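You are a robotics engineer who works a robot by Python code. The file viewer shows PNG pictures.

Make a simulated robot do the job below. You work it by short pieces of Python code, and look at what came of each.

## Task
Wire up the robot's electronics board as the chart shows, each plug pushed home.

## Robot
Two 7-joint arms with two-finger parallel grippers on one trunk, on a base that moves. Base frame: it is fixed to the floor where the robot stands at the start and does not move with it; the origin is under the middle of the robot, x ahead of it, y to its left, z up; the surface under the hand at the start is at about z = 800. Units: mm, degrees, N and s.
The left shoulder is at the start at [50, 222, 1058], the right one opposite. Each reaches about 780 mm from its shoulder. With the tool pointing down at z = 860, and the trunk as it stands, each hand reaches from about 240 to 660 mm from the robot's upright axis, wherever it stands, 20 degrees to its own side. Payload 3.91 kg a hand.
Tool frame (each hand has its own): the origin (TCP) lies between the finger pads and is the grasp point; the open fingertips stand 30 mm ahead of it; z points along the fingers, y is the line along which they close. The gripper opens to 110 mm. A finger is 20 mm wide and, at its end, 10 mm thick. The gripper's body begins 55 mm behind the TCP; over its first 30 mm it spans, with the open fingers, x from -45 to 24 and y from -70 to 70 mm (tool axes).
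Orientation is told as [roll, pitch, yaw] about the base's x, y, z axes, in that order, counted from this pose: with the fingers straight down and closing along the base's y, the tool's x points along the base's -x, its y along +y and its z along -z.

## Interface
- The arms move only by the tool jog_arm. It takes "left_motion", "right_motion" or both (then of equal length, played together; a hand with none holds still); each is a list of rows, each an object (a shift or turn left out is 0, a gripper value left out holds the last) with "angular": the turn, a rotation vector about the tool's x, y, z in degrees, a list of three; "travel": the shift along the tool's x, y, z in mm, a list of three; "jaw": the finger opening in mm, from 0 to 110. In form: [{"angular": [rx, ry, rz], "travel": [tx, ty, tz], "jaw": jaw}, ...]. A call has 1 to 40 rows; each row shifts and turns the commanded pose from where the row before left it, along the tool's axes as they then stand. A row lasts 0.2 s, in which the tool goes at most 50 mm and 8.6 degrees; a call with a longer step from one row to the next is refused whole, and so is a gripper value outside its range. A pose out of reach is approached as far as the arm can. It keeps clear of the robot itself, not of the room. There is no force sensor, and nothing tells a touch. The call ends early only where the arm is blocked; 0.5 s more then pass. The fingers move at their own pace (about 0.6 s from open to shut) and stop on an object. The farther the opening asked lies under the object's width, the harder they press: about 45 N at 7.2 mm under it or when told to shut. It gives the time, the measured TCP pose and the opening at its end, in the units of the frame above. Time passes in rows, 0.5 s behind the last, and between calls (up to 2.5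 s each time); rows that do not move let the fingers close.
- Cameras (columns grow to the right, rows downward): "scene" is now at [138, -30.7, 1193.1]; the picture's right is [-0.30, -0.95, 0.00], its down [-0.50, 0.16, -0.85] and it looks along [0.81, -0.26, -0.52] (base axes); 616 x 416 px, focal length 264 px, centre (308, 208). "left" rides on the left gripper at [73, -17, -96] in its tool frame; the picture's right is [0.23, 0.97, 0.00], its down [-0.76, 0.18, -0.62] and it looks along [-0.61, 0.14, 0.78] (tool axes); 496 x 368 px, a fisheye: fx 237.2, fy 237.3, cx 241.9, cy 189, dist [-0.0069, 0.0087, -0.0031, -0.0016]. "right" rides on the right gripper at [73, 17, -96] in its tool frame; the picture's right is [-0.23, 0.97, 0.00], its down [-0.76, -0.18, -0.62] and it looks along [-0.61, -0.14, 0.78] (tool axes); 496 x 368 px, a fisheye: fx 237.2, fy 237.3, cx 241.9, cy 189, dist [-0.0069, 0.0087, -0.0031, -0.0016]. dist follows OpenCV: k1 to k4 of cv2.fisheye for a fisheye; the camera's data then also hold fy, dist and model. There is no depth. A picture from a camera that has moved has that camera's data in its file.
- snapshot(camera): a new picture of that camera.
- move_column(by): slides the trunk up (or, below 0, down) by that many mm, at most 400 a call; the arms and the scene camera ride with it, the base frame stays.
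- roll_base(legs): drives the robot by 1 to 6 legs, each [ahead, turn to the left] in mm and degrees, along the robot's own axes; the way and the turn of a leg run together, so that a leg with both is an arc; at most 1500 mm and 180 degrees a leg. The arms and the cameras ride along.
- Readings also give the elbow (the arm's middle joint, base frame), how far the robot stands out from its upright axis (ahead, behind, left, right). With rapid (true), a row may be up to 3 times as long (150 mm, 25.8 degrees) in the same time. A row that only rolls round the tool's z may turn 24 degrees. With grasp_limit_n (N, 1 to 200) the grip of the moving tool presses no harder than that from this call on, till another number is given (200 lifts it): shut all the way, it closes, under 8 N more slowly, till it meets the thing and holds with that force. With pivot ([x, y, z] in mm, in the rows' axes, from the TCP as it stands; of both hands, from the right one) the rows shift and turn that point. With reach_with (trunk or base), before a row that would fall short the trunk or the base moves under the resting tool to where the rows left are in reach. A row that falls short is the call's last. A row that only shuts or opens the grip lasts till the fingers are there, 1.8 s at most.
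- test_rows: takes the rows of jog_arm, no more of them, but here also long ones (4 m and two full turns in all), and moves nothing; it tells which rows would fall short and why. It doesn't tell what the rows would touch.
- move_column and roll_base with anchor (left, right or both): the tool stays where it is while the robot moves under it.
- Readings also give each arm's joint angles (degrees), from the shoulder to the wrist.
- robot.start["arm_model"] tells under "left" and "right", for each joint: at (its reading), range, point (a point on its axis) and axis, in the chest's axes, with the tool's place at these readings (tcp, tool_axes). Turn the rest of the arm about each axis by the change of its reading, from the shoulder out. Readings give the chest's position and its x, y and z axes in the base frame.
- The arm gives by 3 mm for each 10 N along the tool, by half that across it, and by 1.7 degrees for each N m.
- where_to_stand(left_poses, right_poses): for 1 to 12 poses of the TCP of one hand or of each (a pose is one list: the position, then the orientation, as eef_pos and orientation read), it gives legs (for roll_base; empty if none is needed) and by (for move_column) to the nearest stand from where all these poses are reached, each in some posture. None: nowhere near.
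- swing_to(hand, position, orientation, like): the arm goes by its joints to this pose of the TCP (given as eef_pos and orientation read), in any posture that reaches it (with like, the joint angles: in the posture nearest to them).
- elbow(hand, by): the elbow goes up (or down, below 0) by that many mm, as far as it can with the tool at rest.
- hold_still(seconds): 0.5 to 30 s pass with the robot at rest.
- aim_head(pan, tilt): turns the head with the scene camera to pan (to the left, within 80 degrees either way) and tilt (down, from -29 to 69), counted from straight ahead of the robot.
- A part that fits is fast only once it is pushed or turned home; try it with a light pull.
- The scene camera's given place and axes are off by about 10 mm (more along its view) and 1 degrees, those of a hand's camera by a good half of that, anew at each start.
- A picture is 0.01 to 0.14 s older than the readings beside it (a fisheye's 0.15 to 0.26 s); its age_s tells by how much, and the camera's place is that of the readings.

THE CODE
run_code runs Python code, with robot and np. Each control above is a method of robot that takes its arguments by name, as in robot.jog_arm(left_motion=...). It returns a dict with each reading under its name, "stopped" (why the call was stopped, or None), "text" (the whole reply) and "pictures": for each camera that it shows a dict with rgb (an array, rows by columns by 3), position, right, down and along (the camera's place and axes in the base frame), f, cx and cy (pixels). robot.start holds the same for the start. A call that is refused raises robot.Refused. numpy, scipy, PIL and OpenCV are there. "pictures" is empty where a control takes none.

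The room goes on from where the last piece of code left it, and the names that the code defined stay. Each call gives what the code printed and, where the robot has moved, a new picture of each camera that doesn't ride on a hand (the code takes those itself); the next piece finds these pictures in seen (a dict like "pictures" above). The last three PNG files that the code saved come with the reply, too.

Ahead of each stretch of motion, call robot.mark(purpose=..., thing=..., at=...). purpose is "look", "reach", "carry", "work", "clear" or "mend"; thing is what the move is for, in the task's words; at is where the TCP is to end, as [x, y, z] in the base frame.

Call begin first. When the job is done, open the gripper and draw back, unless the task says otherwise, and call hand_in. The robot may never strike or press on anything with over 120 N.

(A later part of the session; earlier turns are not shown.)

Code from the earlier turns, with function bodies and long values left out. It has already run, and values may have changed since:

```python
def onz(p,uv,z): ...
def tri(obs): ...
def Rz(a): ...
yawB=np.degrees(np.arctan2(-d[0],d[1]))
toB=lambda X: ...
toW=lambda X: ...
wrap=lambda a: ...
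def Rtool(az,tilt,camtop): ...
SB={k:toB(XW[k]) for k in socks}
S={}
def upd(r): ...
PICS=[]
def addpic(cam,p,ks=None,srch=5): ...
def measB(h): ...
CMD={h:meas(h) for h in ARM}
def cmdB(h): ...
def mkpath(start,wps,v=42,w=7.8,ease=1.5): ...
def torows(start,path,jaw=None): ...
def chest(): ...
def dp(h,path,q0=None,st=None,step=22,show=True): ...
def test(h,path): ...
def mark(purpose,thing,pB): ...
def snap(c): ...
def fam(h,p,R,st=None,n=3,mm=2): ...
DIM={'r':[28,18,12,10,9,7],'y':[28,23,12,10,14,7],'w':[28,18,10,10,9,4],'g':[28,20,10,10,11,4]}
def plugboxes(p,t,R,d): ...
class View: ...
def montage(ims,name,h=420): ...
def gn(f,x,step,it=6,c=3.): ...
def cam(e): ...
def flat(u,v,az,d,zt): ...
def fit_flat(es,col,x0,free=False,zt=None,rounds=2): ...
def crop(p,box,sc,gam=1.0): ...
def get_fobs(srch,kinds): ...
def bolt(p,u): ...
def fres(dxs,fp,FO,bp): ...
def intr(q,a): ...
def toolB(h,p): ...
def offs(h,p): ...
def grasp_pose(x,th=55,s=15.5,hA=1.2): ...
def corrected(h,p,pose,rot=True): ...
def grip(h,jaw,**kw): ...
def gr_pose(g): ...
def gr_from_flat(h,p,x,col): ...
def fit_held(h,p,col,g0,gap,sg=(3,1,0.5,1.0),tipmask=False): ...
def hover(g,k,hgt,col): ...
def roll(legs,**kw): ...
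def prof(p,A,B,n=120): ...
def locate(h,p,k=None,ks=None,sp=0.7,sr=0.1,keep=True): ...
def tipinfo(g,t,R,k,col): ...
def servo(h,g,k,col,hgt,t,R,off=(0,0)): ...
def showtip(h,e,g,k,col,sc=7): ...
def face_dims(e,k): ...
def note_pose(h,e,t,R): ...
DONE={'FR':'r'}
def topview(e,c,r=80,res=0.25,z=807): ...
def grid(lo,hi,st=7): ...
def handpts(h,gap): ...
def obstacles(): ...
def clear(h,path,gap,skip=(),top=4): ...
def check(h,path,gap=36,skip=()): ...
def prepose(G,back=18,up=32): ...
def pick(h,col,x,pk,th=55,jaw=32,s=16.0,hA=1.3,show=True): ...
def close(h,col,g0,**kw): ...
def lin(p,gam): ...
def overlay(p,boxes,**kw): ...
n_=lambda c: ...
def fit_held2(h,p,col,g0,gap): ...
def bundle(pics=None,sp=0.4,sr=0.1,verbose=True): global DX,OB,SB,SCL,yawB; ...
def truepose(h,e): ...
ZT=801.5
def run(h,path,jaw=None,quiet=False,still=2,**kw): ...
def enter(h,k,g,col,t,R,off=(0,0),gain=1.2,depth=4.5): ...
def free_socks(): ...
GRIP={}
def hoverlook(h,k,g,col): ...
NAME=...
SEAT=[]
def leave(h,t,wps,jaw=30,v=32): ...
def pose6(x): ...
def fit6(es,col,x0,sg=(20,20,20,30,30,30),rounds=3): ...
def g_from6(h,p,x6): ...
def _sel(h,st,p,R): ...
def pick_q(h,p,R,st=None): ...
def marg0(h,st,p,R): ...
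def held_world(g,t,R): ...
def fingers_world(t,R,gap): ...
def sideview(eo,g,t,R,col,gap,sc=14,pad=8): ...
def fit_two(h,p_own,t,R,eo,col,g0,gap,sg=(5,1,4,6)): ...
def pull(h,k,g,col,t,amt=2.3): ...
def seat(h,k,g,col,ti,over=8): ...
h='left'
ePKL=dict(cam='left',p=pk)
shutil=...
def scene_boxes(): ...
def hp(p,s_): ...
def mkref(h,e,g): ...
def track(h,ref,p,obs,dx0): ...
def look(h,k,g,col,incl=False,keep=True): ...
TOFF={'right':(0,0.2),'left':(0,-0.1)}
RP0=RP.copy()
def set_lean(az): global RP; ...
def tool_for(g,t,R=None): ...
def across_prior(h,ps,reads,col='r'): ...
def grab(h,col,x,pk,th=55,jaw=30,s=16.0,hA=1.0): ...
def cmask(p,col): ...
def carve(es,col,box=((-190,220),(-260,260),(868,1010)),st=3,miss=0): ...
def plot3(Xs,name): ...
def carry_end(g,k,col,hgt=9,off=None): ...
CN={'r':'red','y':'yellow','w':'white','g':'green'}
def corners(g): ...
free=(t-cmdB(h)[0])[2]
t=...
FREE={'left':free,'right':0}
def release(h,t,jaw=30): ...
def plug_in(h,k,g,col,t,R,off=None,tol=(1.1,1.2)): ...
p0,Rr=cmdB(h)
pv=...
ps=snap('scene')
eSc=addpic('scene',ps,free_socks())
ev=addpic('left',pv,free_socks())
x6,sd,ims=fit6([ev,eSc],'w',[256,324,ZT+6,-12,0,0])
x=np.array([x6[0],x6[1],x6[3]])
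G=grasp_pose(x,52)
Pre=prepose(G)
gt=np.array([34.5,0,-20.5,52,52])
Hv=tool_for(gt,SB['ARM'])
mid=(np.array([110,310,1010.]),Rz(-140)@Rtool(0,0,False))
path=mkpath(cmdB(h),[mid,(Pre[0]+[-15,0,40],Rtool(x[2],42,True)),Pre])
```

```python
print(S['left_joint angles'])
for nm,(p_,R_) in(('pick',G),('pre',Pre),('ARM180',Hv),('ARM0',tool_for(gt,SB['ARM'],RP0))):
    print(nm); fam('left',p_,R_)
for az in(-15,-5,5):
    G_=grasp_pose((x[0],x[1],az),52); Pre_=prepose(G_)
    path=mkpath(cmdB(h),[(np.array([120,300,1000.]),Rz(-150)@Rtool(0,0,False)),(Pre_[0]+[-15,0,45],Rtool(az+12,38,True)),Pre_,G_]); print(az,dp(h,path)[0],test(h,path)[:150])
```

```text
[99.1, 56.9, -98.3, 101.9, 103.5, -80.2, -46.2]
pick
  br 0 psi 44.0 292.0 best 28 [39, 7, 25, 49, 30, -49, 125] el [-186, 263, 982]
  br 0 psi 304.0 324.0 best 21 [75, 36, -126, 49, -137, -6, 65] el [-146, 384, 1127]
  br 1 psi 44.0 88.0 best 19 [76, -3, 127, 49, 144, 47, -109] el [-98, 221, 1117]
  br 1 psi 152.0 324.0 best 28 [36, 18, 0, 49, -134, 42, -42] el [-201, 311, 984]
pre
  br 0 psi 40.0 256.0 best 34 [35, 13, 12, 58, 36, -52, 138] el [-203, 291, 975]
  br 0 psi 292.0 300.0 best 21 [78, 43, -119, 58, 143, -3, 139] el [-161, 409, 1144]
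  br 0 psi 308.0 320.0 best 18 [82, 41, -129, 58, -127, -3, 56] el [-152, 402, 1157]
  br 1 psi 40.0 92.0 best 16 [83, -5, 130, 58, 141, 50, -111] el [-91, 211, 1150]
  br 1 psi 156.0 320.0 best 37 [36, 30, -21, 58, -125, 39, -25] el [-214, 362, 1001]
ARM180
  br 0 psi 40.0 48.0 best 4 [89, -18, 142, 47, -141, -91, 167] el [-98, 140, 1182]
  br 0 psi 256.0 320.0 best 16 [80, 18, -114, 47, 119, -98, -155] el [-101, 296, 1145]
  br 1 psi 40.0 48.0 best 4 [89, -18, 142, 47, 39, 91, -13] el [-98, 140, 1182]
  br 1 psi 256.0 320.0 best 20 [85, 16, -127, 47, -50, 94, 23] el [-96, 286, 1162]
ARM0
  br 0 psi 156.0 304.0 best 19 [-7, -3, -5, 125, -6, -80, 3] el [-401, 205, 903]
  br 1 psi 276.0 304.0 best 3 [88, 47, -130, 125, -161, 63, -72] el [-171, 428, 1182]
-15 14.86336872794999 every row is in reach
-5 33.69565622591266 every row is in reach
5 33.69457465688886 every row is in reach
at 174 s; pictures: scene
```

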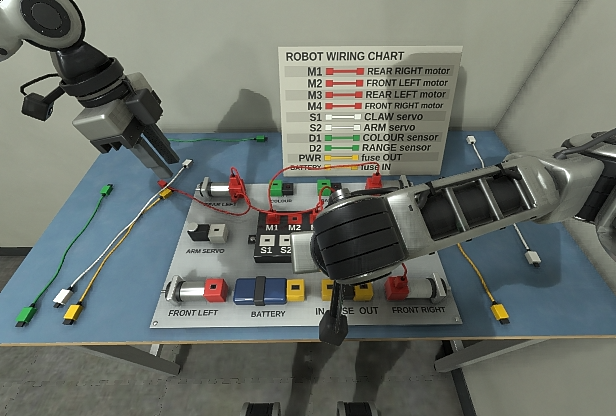

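```python
G=grasp_pose((x[0],x[1],-11),52); Pre=prepose(G)
path=mkpath(cmdB(h),[(np.array([120,300,1000.]),Rz(-150)@Rtool(0,0,False)),(Pre[0]+[-15,0,45],Rtool(2,38,True)),Pre])
if check(h,path,40):
    mark('reach','white cable plug for ARM servo',G[0]); run(h,path,jaw=36); pk=snap(h); ek=dict(cam=h,p=pk)
    x,sd,rms,im=fit_flat([ek],'w',x,rounds=3); print(x,rms)
    x6,sd,ims=fit6([ek,ev],'w',[x[0],x[1],ZT+6,x[2],0,0]); print(x6.round(1),sd.round(1))
    montage([crop(pk,(150,70,350,260),3)]+im+ims,'a.png',420)
```

```text
18 rows; margin 34 | every row is in reach | [('body', 'RLm', 18.0, 17), ('body', 'RLb', 27.4, 17), ('finger', 'table', 34.2, 17), ('finger', 'board', 51.6, 17)]
left at [218.  331.6 863.8] err [ 0.9 -0.3  2.8] [ 0.1  0.4 -0.4] gap 35.8 q [71, 45, -104, 60, 62, -9, -148] zc 1204.9
[254.30347723 323.46841275 -13.30695581] 1.7216846159522272
[253.5 323.9 807.7 -13.9   5.5   1.4] [0.  0.  0.1 0.1 0.2 0.2]
at 178 s; pictures: scene, a.png
```

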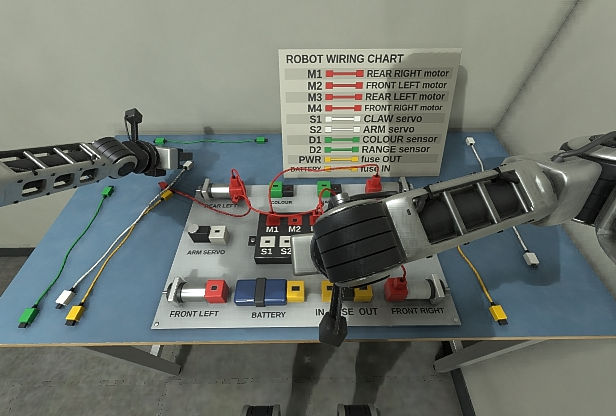

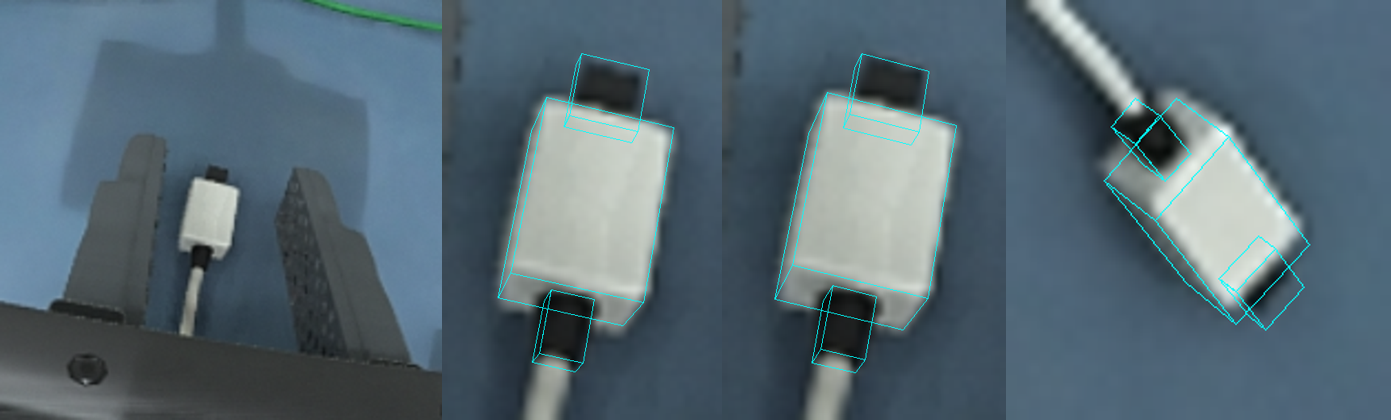

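```python
ims=[]
for c_,uv_,az in(('y',(632,180),180),('w',(700,238),180),('g',(750,200),180),('r',(478,300),177)):
    X_=toB(onz(cam(ePKL),np.array(uv_)/2,ZT+12))[0]; xx=np.r_[X_[:2],az,DIM[c_][3],DIM[c_][4],DIM[c_][0]]
    B=lambda p,x:plugboxes(p,*flat(x[0],x[1],x[2],DIM[c_],ZT),[x[5],16,12,x[3],x[4],DIM[c_][5]])
    for k in range(4):
        v=View('left',cam(ePKL),B(cam(ePKL),xx)); xx,sd,rms=gn(lambda x:v.res(B(v.p,x)),xx,[.2,.2,.5,.2,.2,.2],c=4)
    print(c_,xx.round(1)); ims.append(overlay(v.p,B(v.p,xx),pad=5,sc=10))
montage(ims,'a.png',480)
```

```text
y [-169.5  431.8  177.5    8.5   15.2   23.1]
w [-138.   464.9  179.     8.5    7.    23.4]
g [-172.   515.7  177.5    9.    10.5   22.9]
r [-96.7 347.  177.3   9.4   8.4  22.7]
at 178 s; pictures: a.png
```

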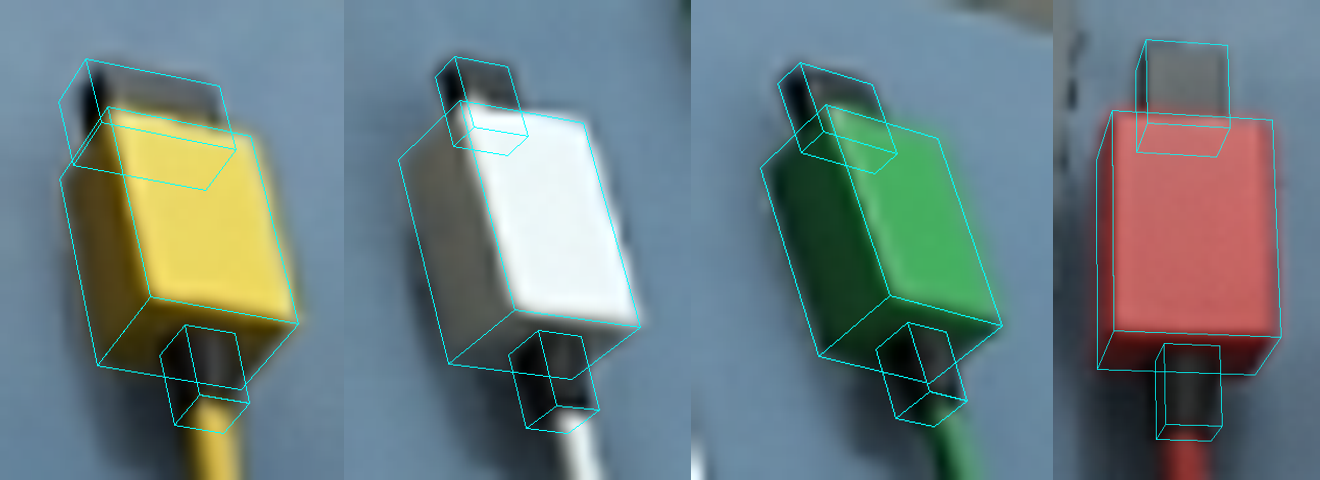

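```python
for c_ in 'rywg':
    L_,W_,T_,l_,w_,t_=DIM[c_]=[23,16.2,12,8.8]+{'r':[8.7,6.8],'y':[13.1,6.8],'w':[7.9,3.6],'g':[10.3,3.6]}[c_]
    DIM[c_+'s']=[L_,T_,W_,l_,t_,w_]
x6,sd,ims=fit6([ek,ev],'w',x6); print(x6.round(1))
col='w'; g=grab(h,col,np.array([x[0],x[1],-12.5]),pk,th=52,jaw=30,s=15.5,hA=0.5)
if g is not None:
    gq=g_from6(h,GRIP[h]['pg'],x6); print(gq.round(2))
    g[3]=g[4]+0.7*(gq[3]-g[4]); g,_=fit_held2(h,GRIP[h]['pc'],col,g,15.8); print(g.round(2))
    p0,Rr=cmdB(h); Hv=carry_end(g,'ARM',col,off=(0,0),hgt=11)
    path=mkpath(cmdB(h),[(p0+[-8,0,55],Rtool(-8,46,True)),(np.array([140,320,965.]),Rtool(5,15,True)),(np.array([45,265,965.]),Rtool(180,22,False))]+Hv,v=36)
    print(check(h,path,16),dp(h,path)[1][[0,5,10,-1]].round() if dp(h,path)[1] is not None else None)
```

```text
[253.5 323.9 807.9 -13.9   5.4   1.6]
every row is in reach [('finger', 'table', -1.2, 3), ('body', 'RLm', 7.4, 2), ('body', 'board', 18.5, 3)]
at 178 s; pictures: scene
```

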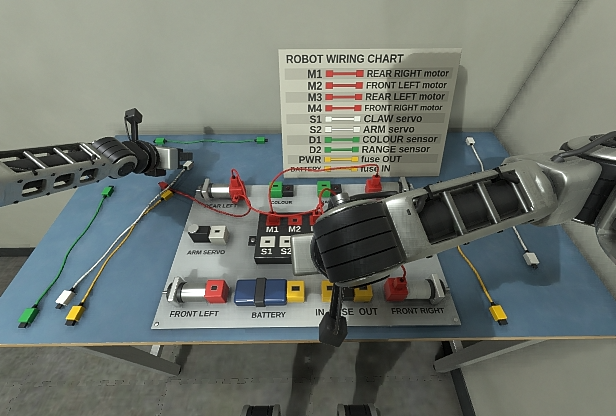

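```python
def grab(h,col,x,pk,th=55,jaw=30,s=16.0,hA=1.0):
    G=grasp_pose(x,th,s,hA); Gc=corrected(h,pk,G)
    path=mkpath(cmdB(h),[(Gc[0]+[0,0,14],Gc[1]),Gc],v=20)
    t_=test(h,path); c=clear(h,[G],jaw,top=3); print(t_[:200],c)
    if not t_.startswith('every') or c[0][2]<0: return None
    run(h,path,jaw=jaw); pg=snap(h); z1=measB(h)[0][2]
    xf,sd,rms,im0=fit_flat([dict(cam=h,p=pg)],col,x); g0=gr_from_flat(h,pg,xf,col)
    t,R=toolB(h,pg); g0[1]=(R.T@(np.r_[xf[:2],ZT+6]-t))[1]; print('before',g0.round(2),'yaw err',round(wrap(xf[2]-x[2]),1))
    if abs(g0[1])>4 or not s+14<g0[0]<s+23:
        montage([crop(pg,(170,90,320,240),3),im0[0]],'a.png',450); return None
    grip(h,0); pc=snap(h); g0[2]=across_prior(h,[pg,pc],[z1,measB(h)[0][2]],col); g0[1]=0.2
    g,im=fit_held2(h,pc,col,g0,S[h+'_finger_gap']); print('held',g.round(2))
    montage([im0[0],crop(pc,(190,110,290,220),4),im],'a.png',330)
    GRIP[h]=dict(g=g,col=col,pc=pc,pg=pg); return g
g=grab(h,col,np.array([x[0],x[1],-12.5]),pk,th=52,jaw=30,s=15.5,hA=0.8)
if g is not None:
    gq=g_from6(h,GRIP[h]['pg'],x6); print(gq.round(2))
    g[3]=g[4]+0.7*(gq[3]-g[4]); g,_=fit_held2(h,GRIP[h]['pc'],col,g,15.8); print(g.round(2))
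    p0,Rr=cmdB(h); Hv=carry_end(g,'ARM',col,off=(0,0),hgt=11)
    path=mkpath(cmdB(h),[(p0+[-8,0,55],Rtool(-8,46,True)),(np.array([140,320,965.]),Rtool(5,15,True)),(np.array([45,265,965.]),Rtool(180,22,False))]+Hv,v=36)
    qs=dp(h,path)[1]; print(check(h,path,16),qs[[0,5,10,-1]].round() if qs is not None else None)
```

```text
every row is in reach [('finger', 'table', 1.8, 0), ('body', 'RLm', 9.5, 0), ('body', 'board', 22.3, 0)]
left at [217.9 329.8 826.6] err [-2.1  0.9  0.8] [ 0.   0.4 -0.1] gap 29.6 q [71, 39, -116, 52, 71, 1, -148] zc 1204.9
before [ 33.54  -1.48 -19.49  52.07  52.07] yaw err -0.1
gap 15.7 None
held [ 34.06   0.57 -20.05  52.07  52.07]
[ 34.84  -1.39 -15.88  57.47  57.47]
[ 33.59   0.39 -20.05  55.85  52.07]
16 rows; margin 21 | every row is in reach | [('body', 'RLm', 7.0, 0), ('finger', 'table', 12.5, 0), ('finger', 'ARMm', 14.9, 15), ('body', 'RLb', 21.6, 0)]
True [[  73.   40. -113.   55.   58.   -4. -136.]
 [ 100.   46. -119.   76.   91.  -52. -146.]
 [  93.   40. -107.   71.  105.  -91. -151.]
 [  85.   23. -115.   58.  119.  -94. -150.]]
at 180 s; pictures: scene, a.png
```

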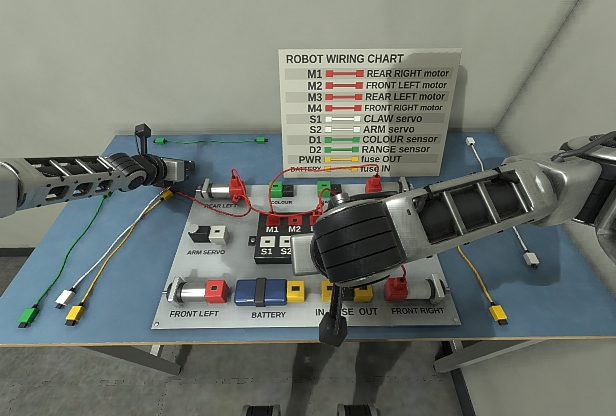

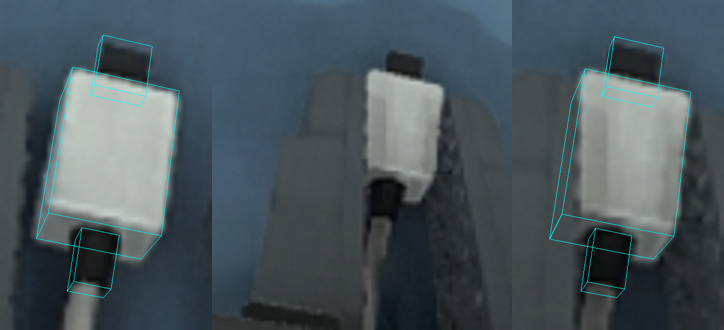

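```python
mark('carry','white plug to ARM servo',path[-1][0]); r=run(h,path)
if not r['stopped']:
    e,t,R,ti=hoverlook(h,'ARM',g,col)
    pr=snap('right'); er,_,_=locate('right',pr,ks=free_socks())
    g2,sd=fit_two(h,e['p'],t,R,er,col,g,15.7); print(g2.round(2),sd.round(2),tipinfo(g2,t,R,'ARM',col))
    montage(sideview(er,g2,t,R,col,15.7),'b.png',520)
```

```text
left at [ 17.5 191.7 894.7] err [-0.1  1.2  2.3] [0.2 0.2 0.1] gap 15.7 q [85, 23, -116, 59, 120, -94, -149] zc 1202.9
 tip [-0.82  1.04 13.78] rot [0.4 0.3 0.1] n 8 trk -1 lag [-0.6  0.8  2.7]
  seen ['OUT', 'IN', 'BAT', 'PWR', 'D2', 'S1', 'M2', 'ARM']
[ 33.42   0.13 -21.02  61.46  52.07] [0.05 0.06 0.08 0.27] (array([-2.6615354 ,  1.28945767, 13.94196413]), array([0.38702462, 5.94918313, 0.14673593]))
at 184 s; pictures: scene, a.png, b.png
```

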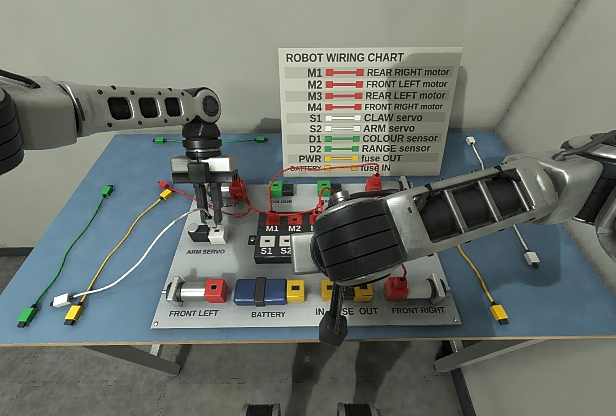

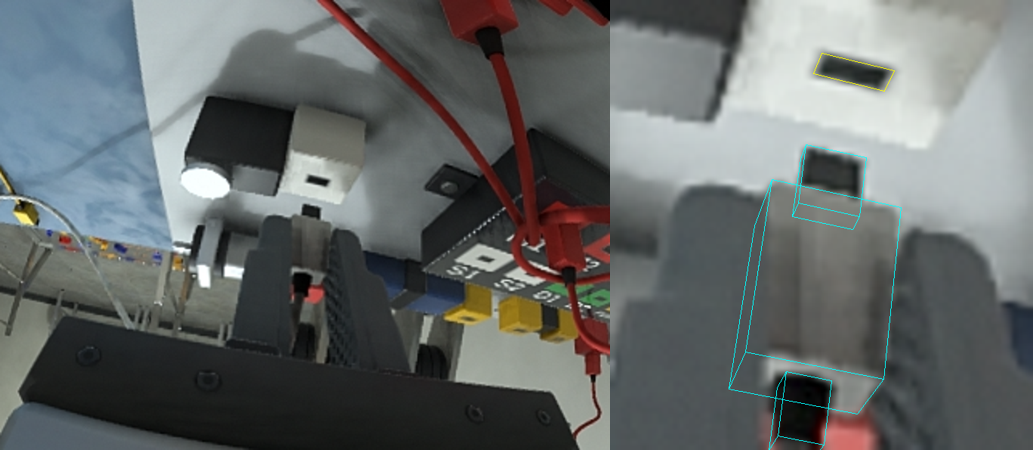

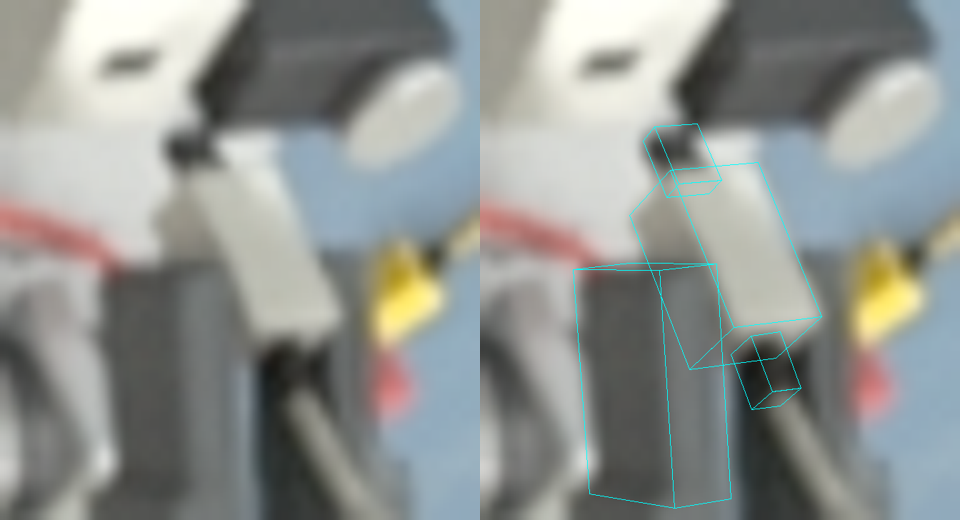

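```python
eX=e
g[3]=57.7; g[2]-=0.2; g,_=fit_held2(h,e['p'],col,g,15.7); print(g.round(2),tipinfo(g,t,R,'ARM',col))
ok,e,t,R=plug_in(h,'ARM',g,col,t,R,off=(0,0),tol=(0.9,1.1))
montage([crop(eX['p'],(280,0,480,220),5,0.6)],'b.png',900)
```

```text
[ 33.33   0.18 -20.25  57.7   52.07] (array([-1.31787352,  1.24799739, 14.0354275 ]), array([0.39147959, 2.18786895, 0.13390352]))
 tip [0.61 0.54 3.  ] rot [-0.1  0.2 -0.4] n 7 trk 0.66 lag [0.2 1.3 3.3]
 tip [ 0.58  0.41 -2.55] rot [-0.1  0.4 -0.4] n 6 trk 0.5 lag [0.8 1.6 5.2]
 tip [ 1.08  0.21 -5.82] rot [ 0.5  0.7 -0.5] n 5 trk 0.47 lag [ 1.6  0.9 14.2]
NOT HOME
at 187 s; pictures: scene, a.png, b.png
```

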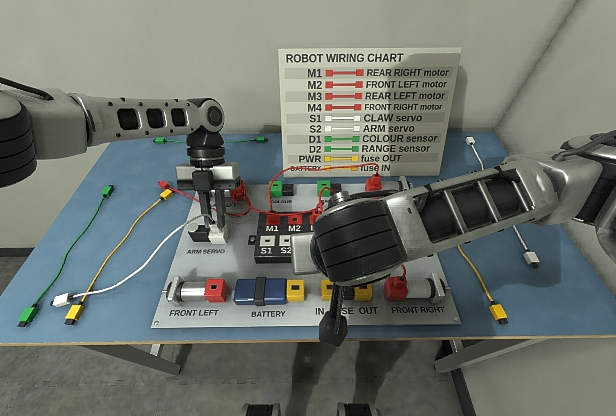

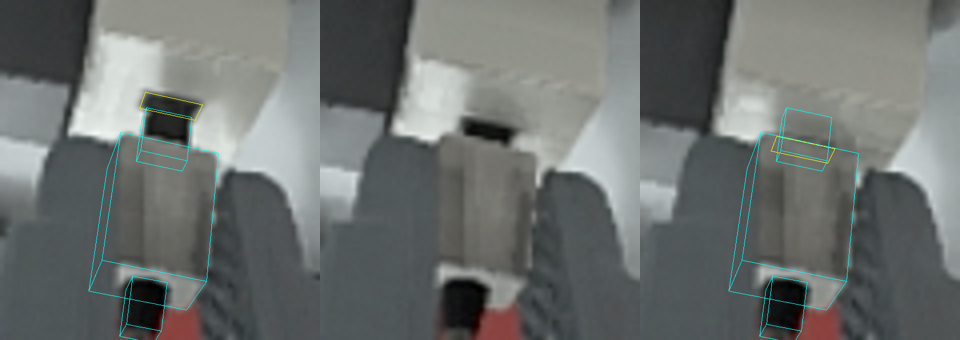

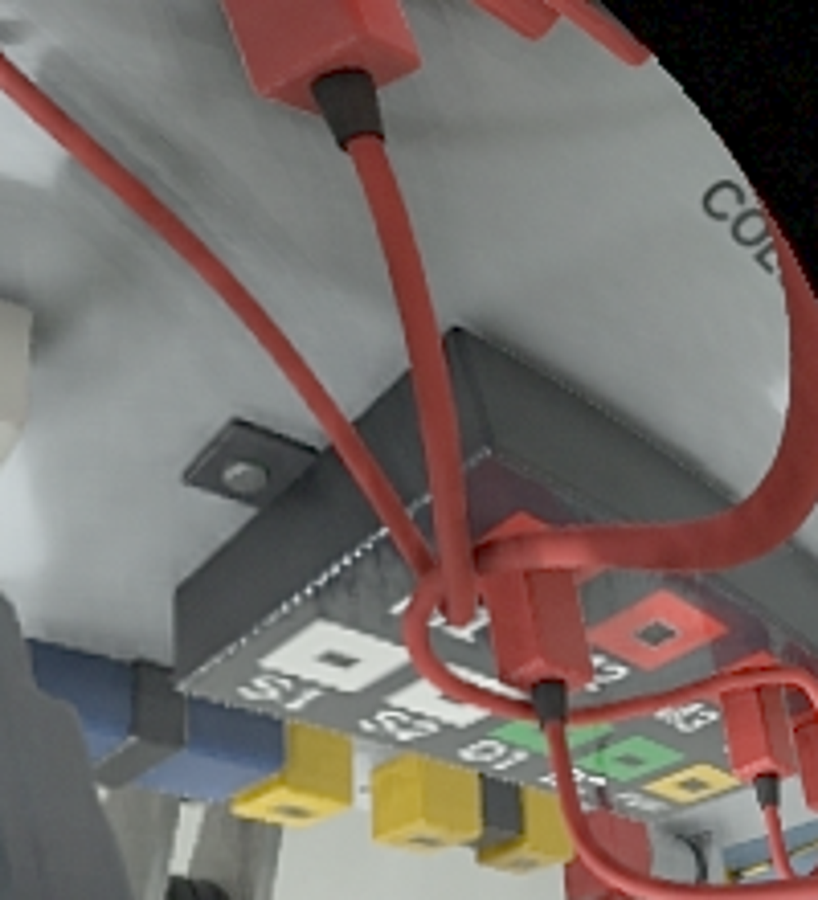

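```python
pr=snap('right'); er,_,_=locate('right',pr,ks=[k for k in free_socks() if k!='ARM'])
print(corners(g),measB(h)[0]-t,toolB(h,e['p'])[0]-t,clear(h,[(t,R)],15.7,top=6))
montage([crop(pr,(300,60,496,230),4,0.8)]+sideview(er,g,t,R,col,15.7),'a.png',600)
montage([crop(e['p'],(150,60,400,230),5,0.7)],'b.png',700)
```

```text
{'B': array([-4.5,  0.2,  9.3]), 'A': array([-15.1,   0.2,  -7.6]), 'Bt': array([-5.3,  0.2,  8. ])} [-1.61410096 -0.99056373  0.0398492 ] [ 0.46788366 -0.07467141  0.59820976] [('finger', 'ARMm', -2.1, 0), ('cam', 'plugRL', 26.5, 0), ('finger', 'board', 39.9, 0), ('finger', 'table', 44.4, 0), ('cam', 'RLb', 47.8, 0), ('cam', 'RLm', 54.3, 0)]
at 187 s; pictures: a.png, b.png
```

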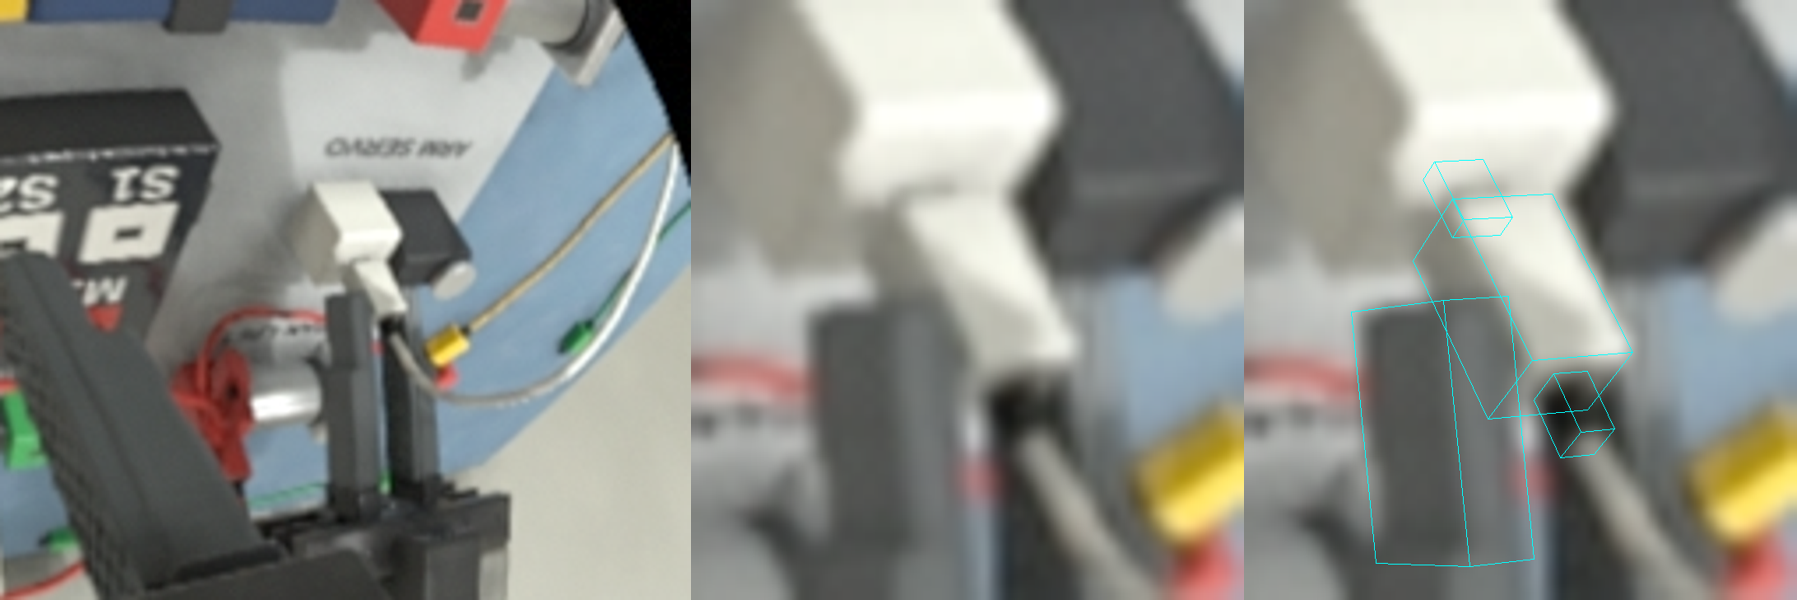

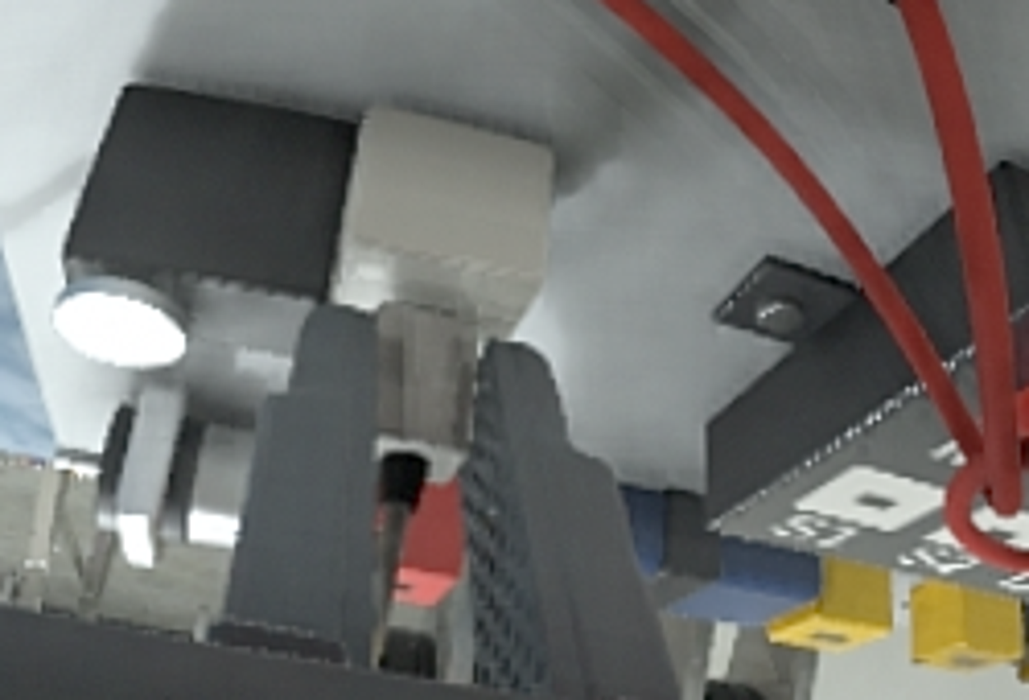

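```python
mark('mend','white plug into ARM servo',t+[0,0,2])
pc_,Rc=cmdB(h); n=pc_+[0,0,(t-pc_)[2]-FREE[h]-1.0]
run(h,[(n-[0,0,4],Rc),(n,Rc)],quiet=True,still=1); grip(h,23)
run(h,[(n+[0,0,3],Rc),(n+[0,0,6.0],Rc)],quiet=True,still=1); grip(h,0); 
p_=snap(h); g1=g.copy(); A_=gr_pose([0,0,0,g[4],g[4]])[1]; d_=gr_pose(g)[1][:,0]*5; g1[0]+=d_@A_[:,0]; g1[2]+=d_@A_[:,2]
g1,im=fit_held2(h,p_,col,g1,15.7); print(g1.round(2),corners(g1)); g=g1
e,t,R,ti=look(h,'ARM',g,col); ims=[showtip(h,e,g,'ARM',col)[1]]
if -7.5<ti[2]<-1.5 and np.abs(ti[:2]).max()<2.5:
    e,t,R,ti=seat(h,'ARM',g,col,ti,over=FREE[h]+8); ims.append(showtip(h,e,g,'ARM',col)[1])
montage(ims,'a.png',420)
```

```text
gap 22.6 None
gap 15.7 None
[ 38.16   0.27 -20.74  57.7   52.07] {'B': array([-9.3,  0.3,  9.3]), 'A': array([-20. ,   0.3,  -7.6]), 'Bt': array([-10.1,   0.3,   8. ])}
 tip [-0.07 -0.2  -6.43] rot [-0.1  0.2 -0.1] n 6 trk 0.56 lag [0.  1.2 2.7]
 tip [ 0.1  -0.23 -9.  ] rot [ 0.   0.7 -0.2] n 5 trk 0.45 lag [ 0.6  1.  10.9]
at 191 s; pictures: scene, a.png
```

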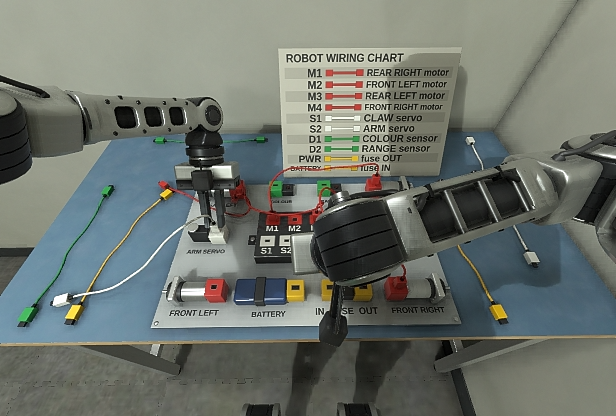

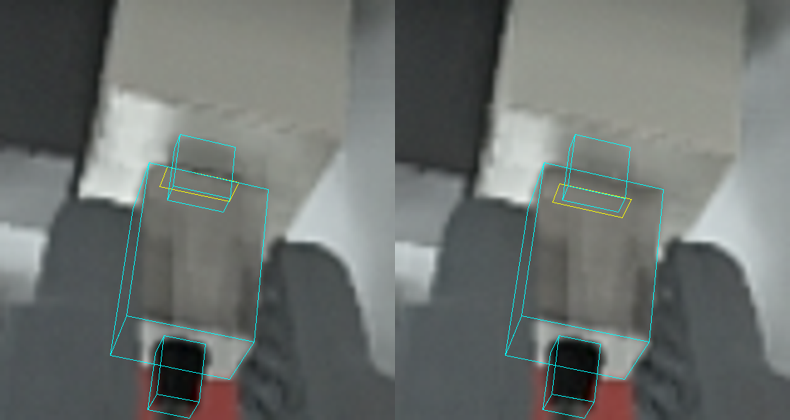

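```python
e,t,R,ti2=pull(h,'ARM',g,col,t,amt=2.3-FREE[h])
if ti2[2]-ti[2]<0.4:
    DONE['ARM']='w'; mark('clear','white plug in ARM servo',[-30,370,990])
    release(h,t,30); p0,Rr=cmdB(h)
    path=mkpath(cmdB(h),[(p0+[10,0,26],Rr),(p0+[15,5,75],Rtool(180,20,False)),(np.array([15,290,1000.]),Rz(-135)@Rtool(0,0,False)),(np.array([-40,390,975.]),Rtool(105,18,True))],v=30)
    if check(h,path,30):
        run(h,path,jaw=None); pv=snap(h); ps=snap('scene'); ev=dict(cam=h,p=pv); eSc=addpic('scene',ps,free_socks())
        montage([crop(pv,(60,0,440,280),2),topview(eSc,(-60,400),160,0.55)],'a.png',580)
```

```text
tip [ 0.62  0.04 -8.55] rot [-0.1 -0.1 -0.2] n 5 trk 0.52 lag [0.5 1.3 1.7]
at 193 s; pictures: scene
```

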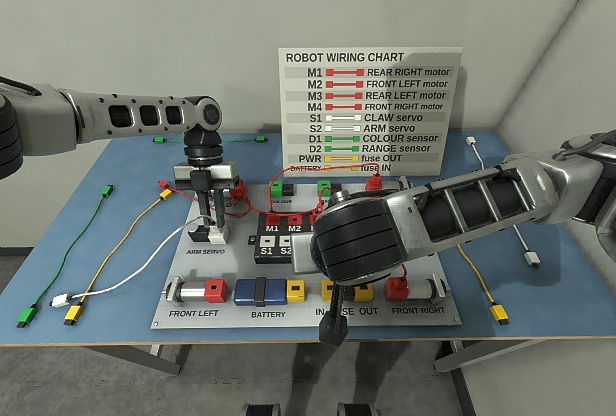

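```python
def slip(e,k,ti,ti2):
    d=toB(cam(e)['position'])-SB[k]; hd=d[:2]/np.linalg.norm(d[:2]); return (ti2[2]-ti[2])-((ti2-ti)[:2]@hd)*d[2]/np.linalg.norm(d[:2])
print(slip(e,'ARM',ti,ti2))
_pi=plug_in
def plug_in(h,k,g,col,t,R,off=None,tol=(1.0,1.2)):
    off=np.array(TOFF[h] if off is None else off)
    mark('work',CN[col[0]]+' plug into '+NAME.get(k,k),tool_for(g,SB[k])[0])
    ti,_=tipinfo(g,t,R,k,col); ok=False; e=[e_ for e_ in PICS if e_['cam']==h][-1]
    if ti[2]>4:
        p_,R_=servo(h,g,k,col,2.3,t,R,off)
        run(h,[(p_+[0,0,3.5],R_),(p_+[0,0,1],R_),(p_,R_)],quiet=True)
        e,t,R,ti=look(h,k,g,col)
    for n in range(3):
        er=off-ti[:2]
        if (np.abs(er)<tol).all() or ti[2]<0.5: break
        pc_,Rc=cmdB(h); run(h,[(pc_+np.r_[er,min(0,1.8-ti[2])*0.5],Rc)],quiet=True)
        e,t,R,ti=look(h,k,g,col)
    ims=showtip(h,e,g,k,col)[1:]; FREE[h]=fr=(t-cmdB(h)[0])[2]
    if np.abs(ti[:2]-off).max()<1.7 and ti[2]>-0.3:
        e,t,R,ti=enter(h,k,g,col,t,R,off,gain=0.8); ims.append(showtip(h,e,g,k,col)[0])
        if ti[2]<-1.2:
            e,t,R,ti=seat(h,k,g,col,ti,over=fr+8); ims.append(showtip(h,e,g,k,col)[1]); SEAT.append((h,k,ti.round(2)))
            if ti[2]<-7.6:
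                e,t,R,ti2=pull(h,k,g,col,t,amt=2.3-fr); ims.append(showtip(h,e,g,k,col)[0]); sl=slip(e,k,ti,ti2); print(' slip',round(sl,2)); ok=sl<0.35
    montage(ims,'a.png',340); print('OK' if ok else 'NOT HOME')
    if ok: DONE[k]=col[0]
    return ok,e,t,R
DONE['ARM']='w'; mark('clear','white plug in ARM servo',[-40,390,975])
release(h,t,30); p0,Rr=cmdB(h)
path=mkpath(cmdB(h),[(p0+[10,0,26],Rr),(p0+[15,5,75],Rtool(180,20,False)),(np.array([15,290,1000.]),Rz(-135)@Rtool(0,0,False)),(np.array([-40,390,975.]),Rtool(105,18,True))],v=30)
if check(h,path,30,skip=('ARMm',)):
    run(h,path,jaw=None); pv=snap(h); ps=snap('scene'); ev=dict(cam=h,p=pv); eSc=addpic('scene',ps,free_socks())
    montage([crop(pv,(60,0,440,280),2),topview(eSc,(-60,400),160,0.55)],'a.png',580)
```

```text
0.08601028243944842
19 rows; margin 22 | every row is in reach | [('finger', 'plugARM', 5.8, 0), ('cam', 'plugRL', 38.1, 0), ('finger', 'board', 48.9, 0), ('finger', 'table', 53.4, 0)]
left at [-38.9 389.9 977.8] err [ 1.1 -0.1  2.8] [0.4 0.6 0. ] gap 30.9 q [109, 67, -122, 107, 82, -89, -36] zc 1203.0
at 199 s; pictures: scene, a.png
```

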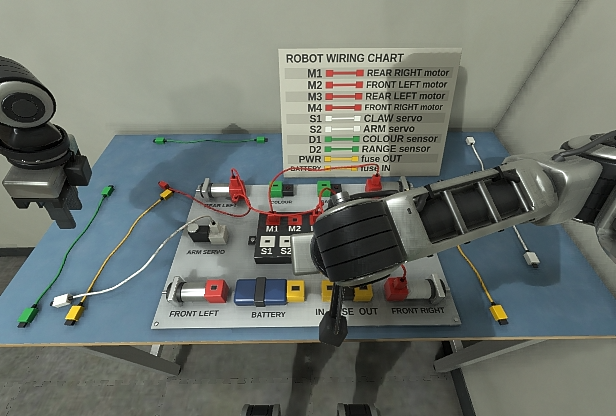

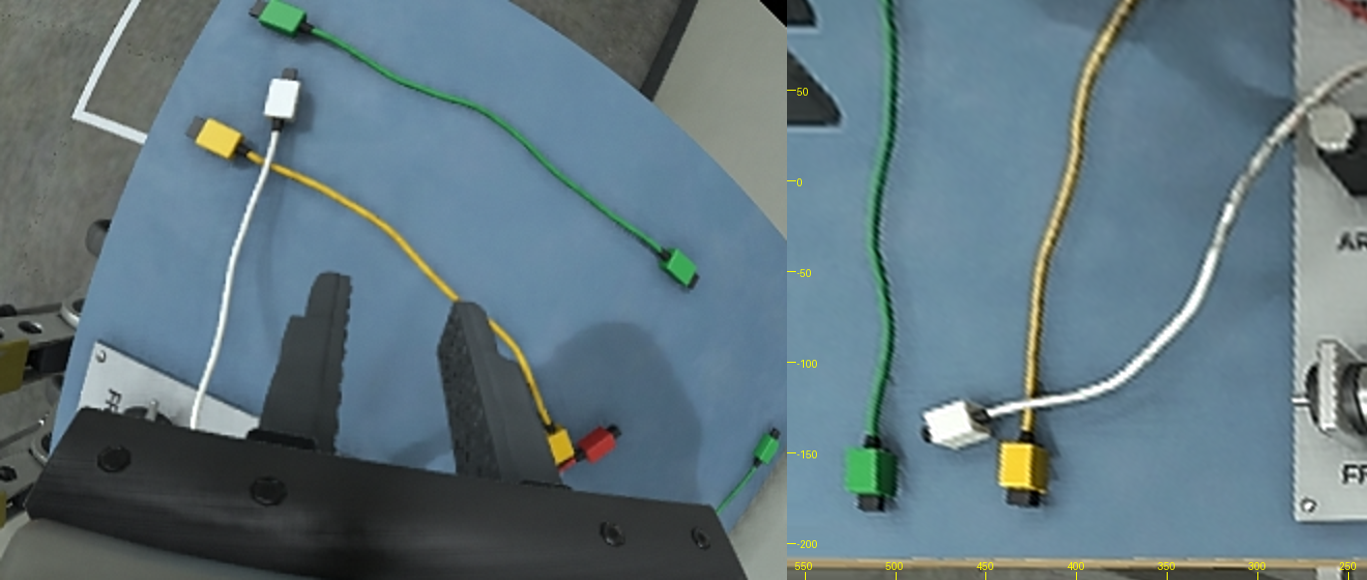

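```python
addpic('left',pv,free_socks()); PICS.pop()
cands=[]
for c_ in('r','rs'):
    x6,sd,ims=fit6([ev,eSc],c_,[172,380,ZT+DIM[c_][2]/2,58,0,0]); print(c_,x6.round(1)); cands+=ims[:1]
for th in(55,48):
    for az in(58,45): G=grasp_pose((171,380,az),th); print(th,az,clear(h,[G],28),marg0(h,chest(),*G))
montage([topview(ev,(145,355),60,0.2)]+cands,'a.png',500)
```

```text
r [166.3 378.  807.1  56.9   5.4   9.9]
rs [167.9 377.8 804.9  59.7   2.8  -4.5]
55 58 [('body', 'RLm', -9.3, 0), ('body', 'RLb', -8.7, 0), ('finger', 'table', 2.2, 0), ('wrist', 'RLb', 5.1, 0)] 39
55 45 [('body', 'RLm', -13.6, 0), ('body', 'RLb', -8.7, 0), ('finger', 'table', 2.2, 0), ('body', 'board', 17.8, 0)] 46
48 58 [('body', 'RLm', -2.1, 0), ('body', 'RLb', -1.8, 0), ('finger', 'table', 2.2, 0), ('wrist', 'RLb', 18.3, 0)] 41
48 45 [('body', 'RLm', -6.4, 0), ('body', 'RLb', -4.4, 0), ('finger', 'table', 2.2, 0), ('body', 'board', 28.6, 0)] 48
at 199 s; pictures: a.png
```

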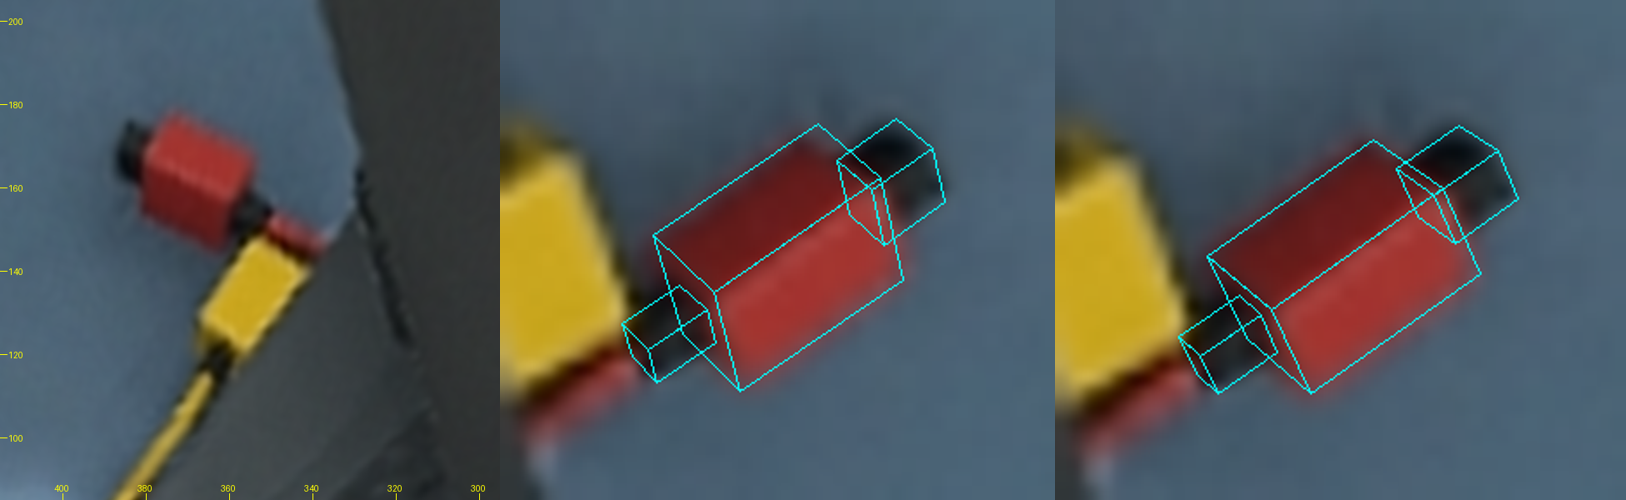

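```python
eTop=[e_ for e_ in PICS if e_['cam']=='left' and e_['p']['position'][2]>1080][-1]
tip=tri([(cam(eTop),np.array([220+480/5.43,80+128/5.43])),(cam(eSc),np.array([190+(1130-760)/8.44,150+445/8.44]))])
boot=tri([(cam(eTop),np.array([220+432/5.43,80+212/5.43])),(cam(eX),np.array([280+348/4.09,105/4.09]))])
print(toB(tip).round(),toB(boot).round())
d=toB(tip)-toB(boot); d/=np.linalg.norm(d); az=np.degrees(np.arctan2(d[1],d[0])); pt=np.degrees(np.arcsin(-d[2])); print(az,pt)
out=[]
for roll_ in(0,45,90,135):
    x6,sd,ims=fit6([eTop,eX],'r',np.r_[toB(boot)+27*d,az,pt,roll_]); print(x6.round(1)); out+=ims
montage(out,'a.png',250)
hook=tri([(cam(eTop),np.array([220+290/5.43,80+372/5.43])),(cam(eX),np.array([280+455/4.09,590/4.09]))]); print('hook',toB(hook).round())
```

```text
[105. 177. 807.] [ 92. 164. 840.]
44.87012260369398 60.99272793339376
[102.3 177.1 821.   53.1  51.8   6. ]
[102.8 177.5 821.5  53.5  49.9  74. ]
[103.  177.  821.1  51.3  50.8  98.5]
[103.1 175.4 819.7  48.8  51.9 156.2]
hook [ 62. 134. 879.]
at 199 s; pictures: a.png
```

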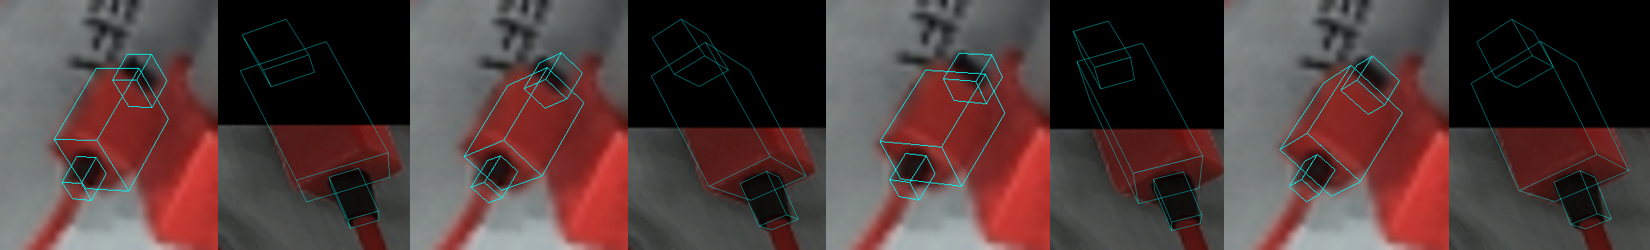

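```python
for th in(44,40):
    for az in(58,66): G=grasp_pose((166,378,az),th,18.5,3.5); print(th,az,clear(h,[G],26,top=3),marg0(h,chest(),*G))
G=grasp_pose((166,378,60),41,18.5,3.5); Pre=prepose(G)
path=mkpath(cmdB(h),[(Pre[0]+[-30,20,60],Rtool(70,34,True)),Pre])
if check(h,path,30):
    mark('mend','dragged red cable, left plug',G[0]); run(h,path,jaw=30); pk=snap(h); ek=dict(cam=h,p=pk); out=[]
    for c_ in('r','rs'):
        x6,sd,ims=fit6([ek,ev],c_,[166,378,ZT+DIM[c_][2]/2,58,0,0]); print(c_,x6.round(1)); out+=ims[:1]
    montage([crop(pk,(170,90,320,240),3)]+out,'a.png',450)
```

```text
44 58 [('body', 'RLb', -0.3, 0), ('body', 'RLm', 0.0, 0), ('finger', 'table', 4.5, 0)] 42
44 66 [('body', 'RLm', 2.2, 0), ('body', 'RLb', 4.2, 0), ('finger', 'table', 4.5, 0)] 36
40 58 [('body', 'RLm', 3.4, 0), ('finger', 'table', 4.5, 0), ('body', 'RLb', 6.7, 0)] 43
40 66 [('finger', 'table', 4.5, 0), ('body', 'RLm', 5.9, 0), ('body', 'RLb', 9.8, 0)] 36
9 rows; margin 26 | every row is in reach | [('body', 'RLb', 26.0, 8), ('body', 'RLm', 33.2, 8), ('finger', 'table', 36.5, 8), ('finger', 'RLm', 53.5, 8)]
left at [147.4 347.3 866.7] err [-0.6  0.5  0.5] [ 0.2  0.5 -0.2] gap 30.9 q [86, 32, -123, 69, 56, -68, -63] zc 1202.1
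r [166.7 378.4 806.6  57.9   1.8  14.5]
rs [168.  377.8 804.3  58.3   2.6   2.3]
at 201 s; pictures: scene, a.png
```

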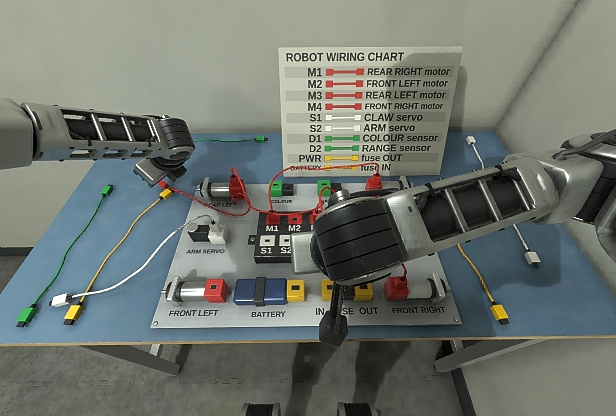

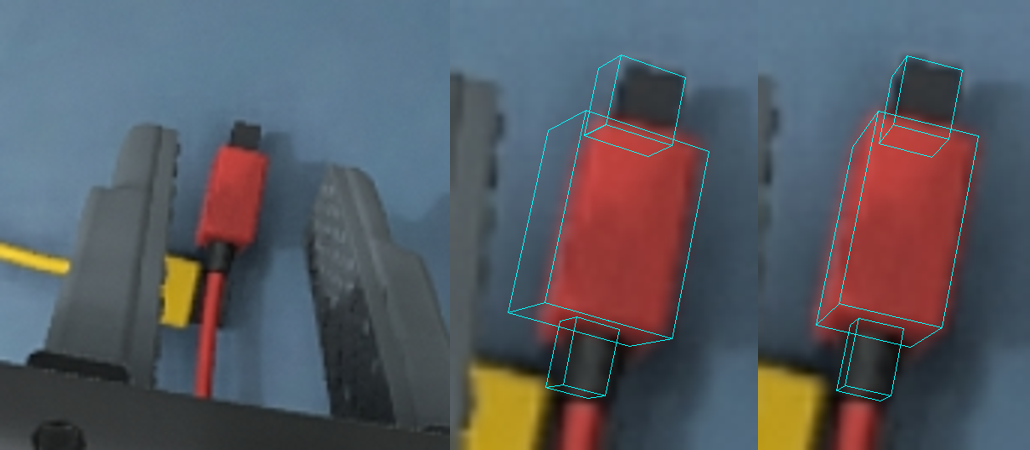

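```python
col='rs'; x,sd,rms,im=fit_flat([ek],col,[166,377,58],rounds=3); print(x)
g=grab(h,col,np.array([x[0],x[1],x[2]+2]),pk,th=41,jaw=24,s=19,hA=4.0)
if g is not None:
    print(corners(g)); shutil.copy('a.png','b.png')
    p0,Rr=cmdB(h)
    path=mkpath(cmdB(h),[(p0+[5,15,30],Rr),(p0+[15,75,50],Rr)],v=22)
    if check(h,path,12):
        mark('mend','dragged red cable, unhook it',path[-1][0]); run(h,path)
        pr=snap('right'); ps=snap('scene')
        montage([crop(pr,(300,80,480,230),4,0.8),crop(ps,(170,150,320,250),6,0.8)],'a.png',600)
```

```text
[166.93717746 377.1643451   57.9337171 ]
every row is in reach [('body', 'RLm', 1.7, 0), ('finger', 'table', 5.0, 0), ('body', 'RLb', 5.5, 0)]
left at [150.8 349.9 837.5] err [-1.3  1.2  2.3] [ 0.3  0.4 -0.3] gap 23.6 q [81, 29, -123, 62, 55, -64, -63] zc 1202.1
before [ 31.46  -0.05 -27.19  41.2   41.2 ] yaw err -1.6
at 202 s; pictures: scene, a.png
```

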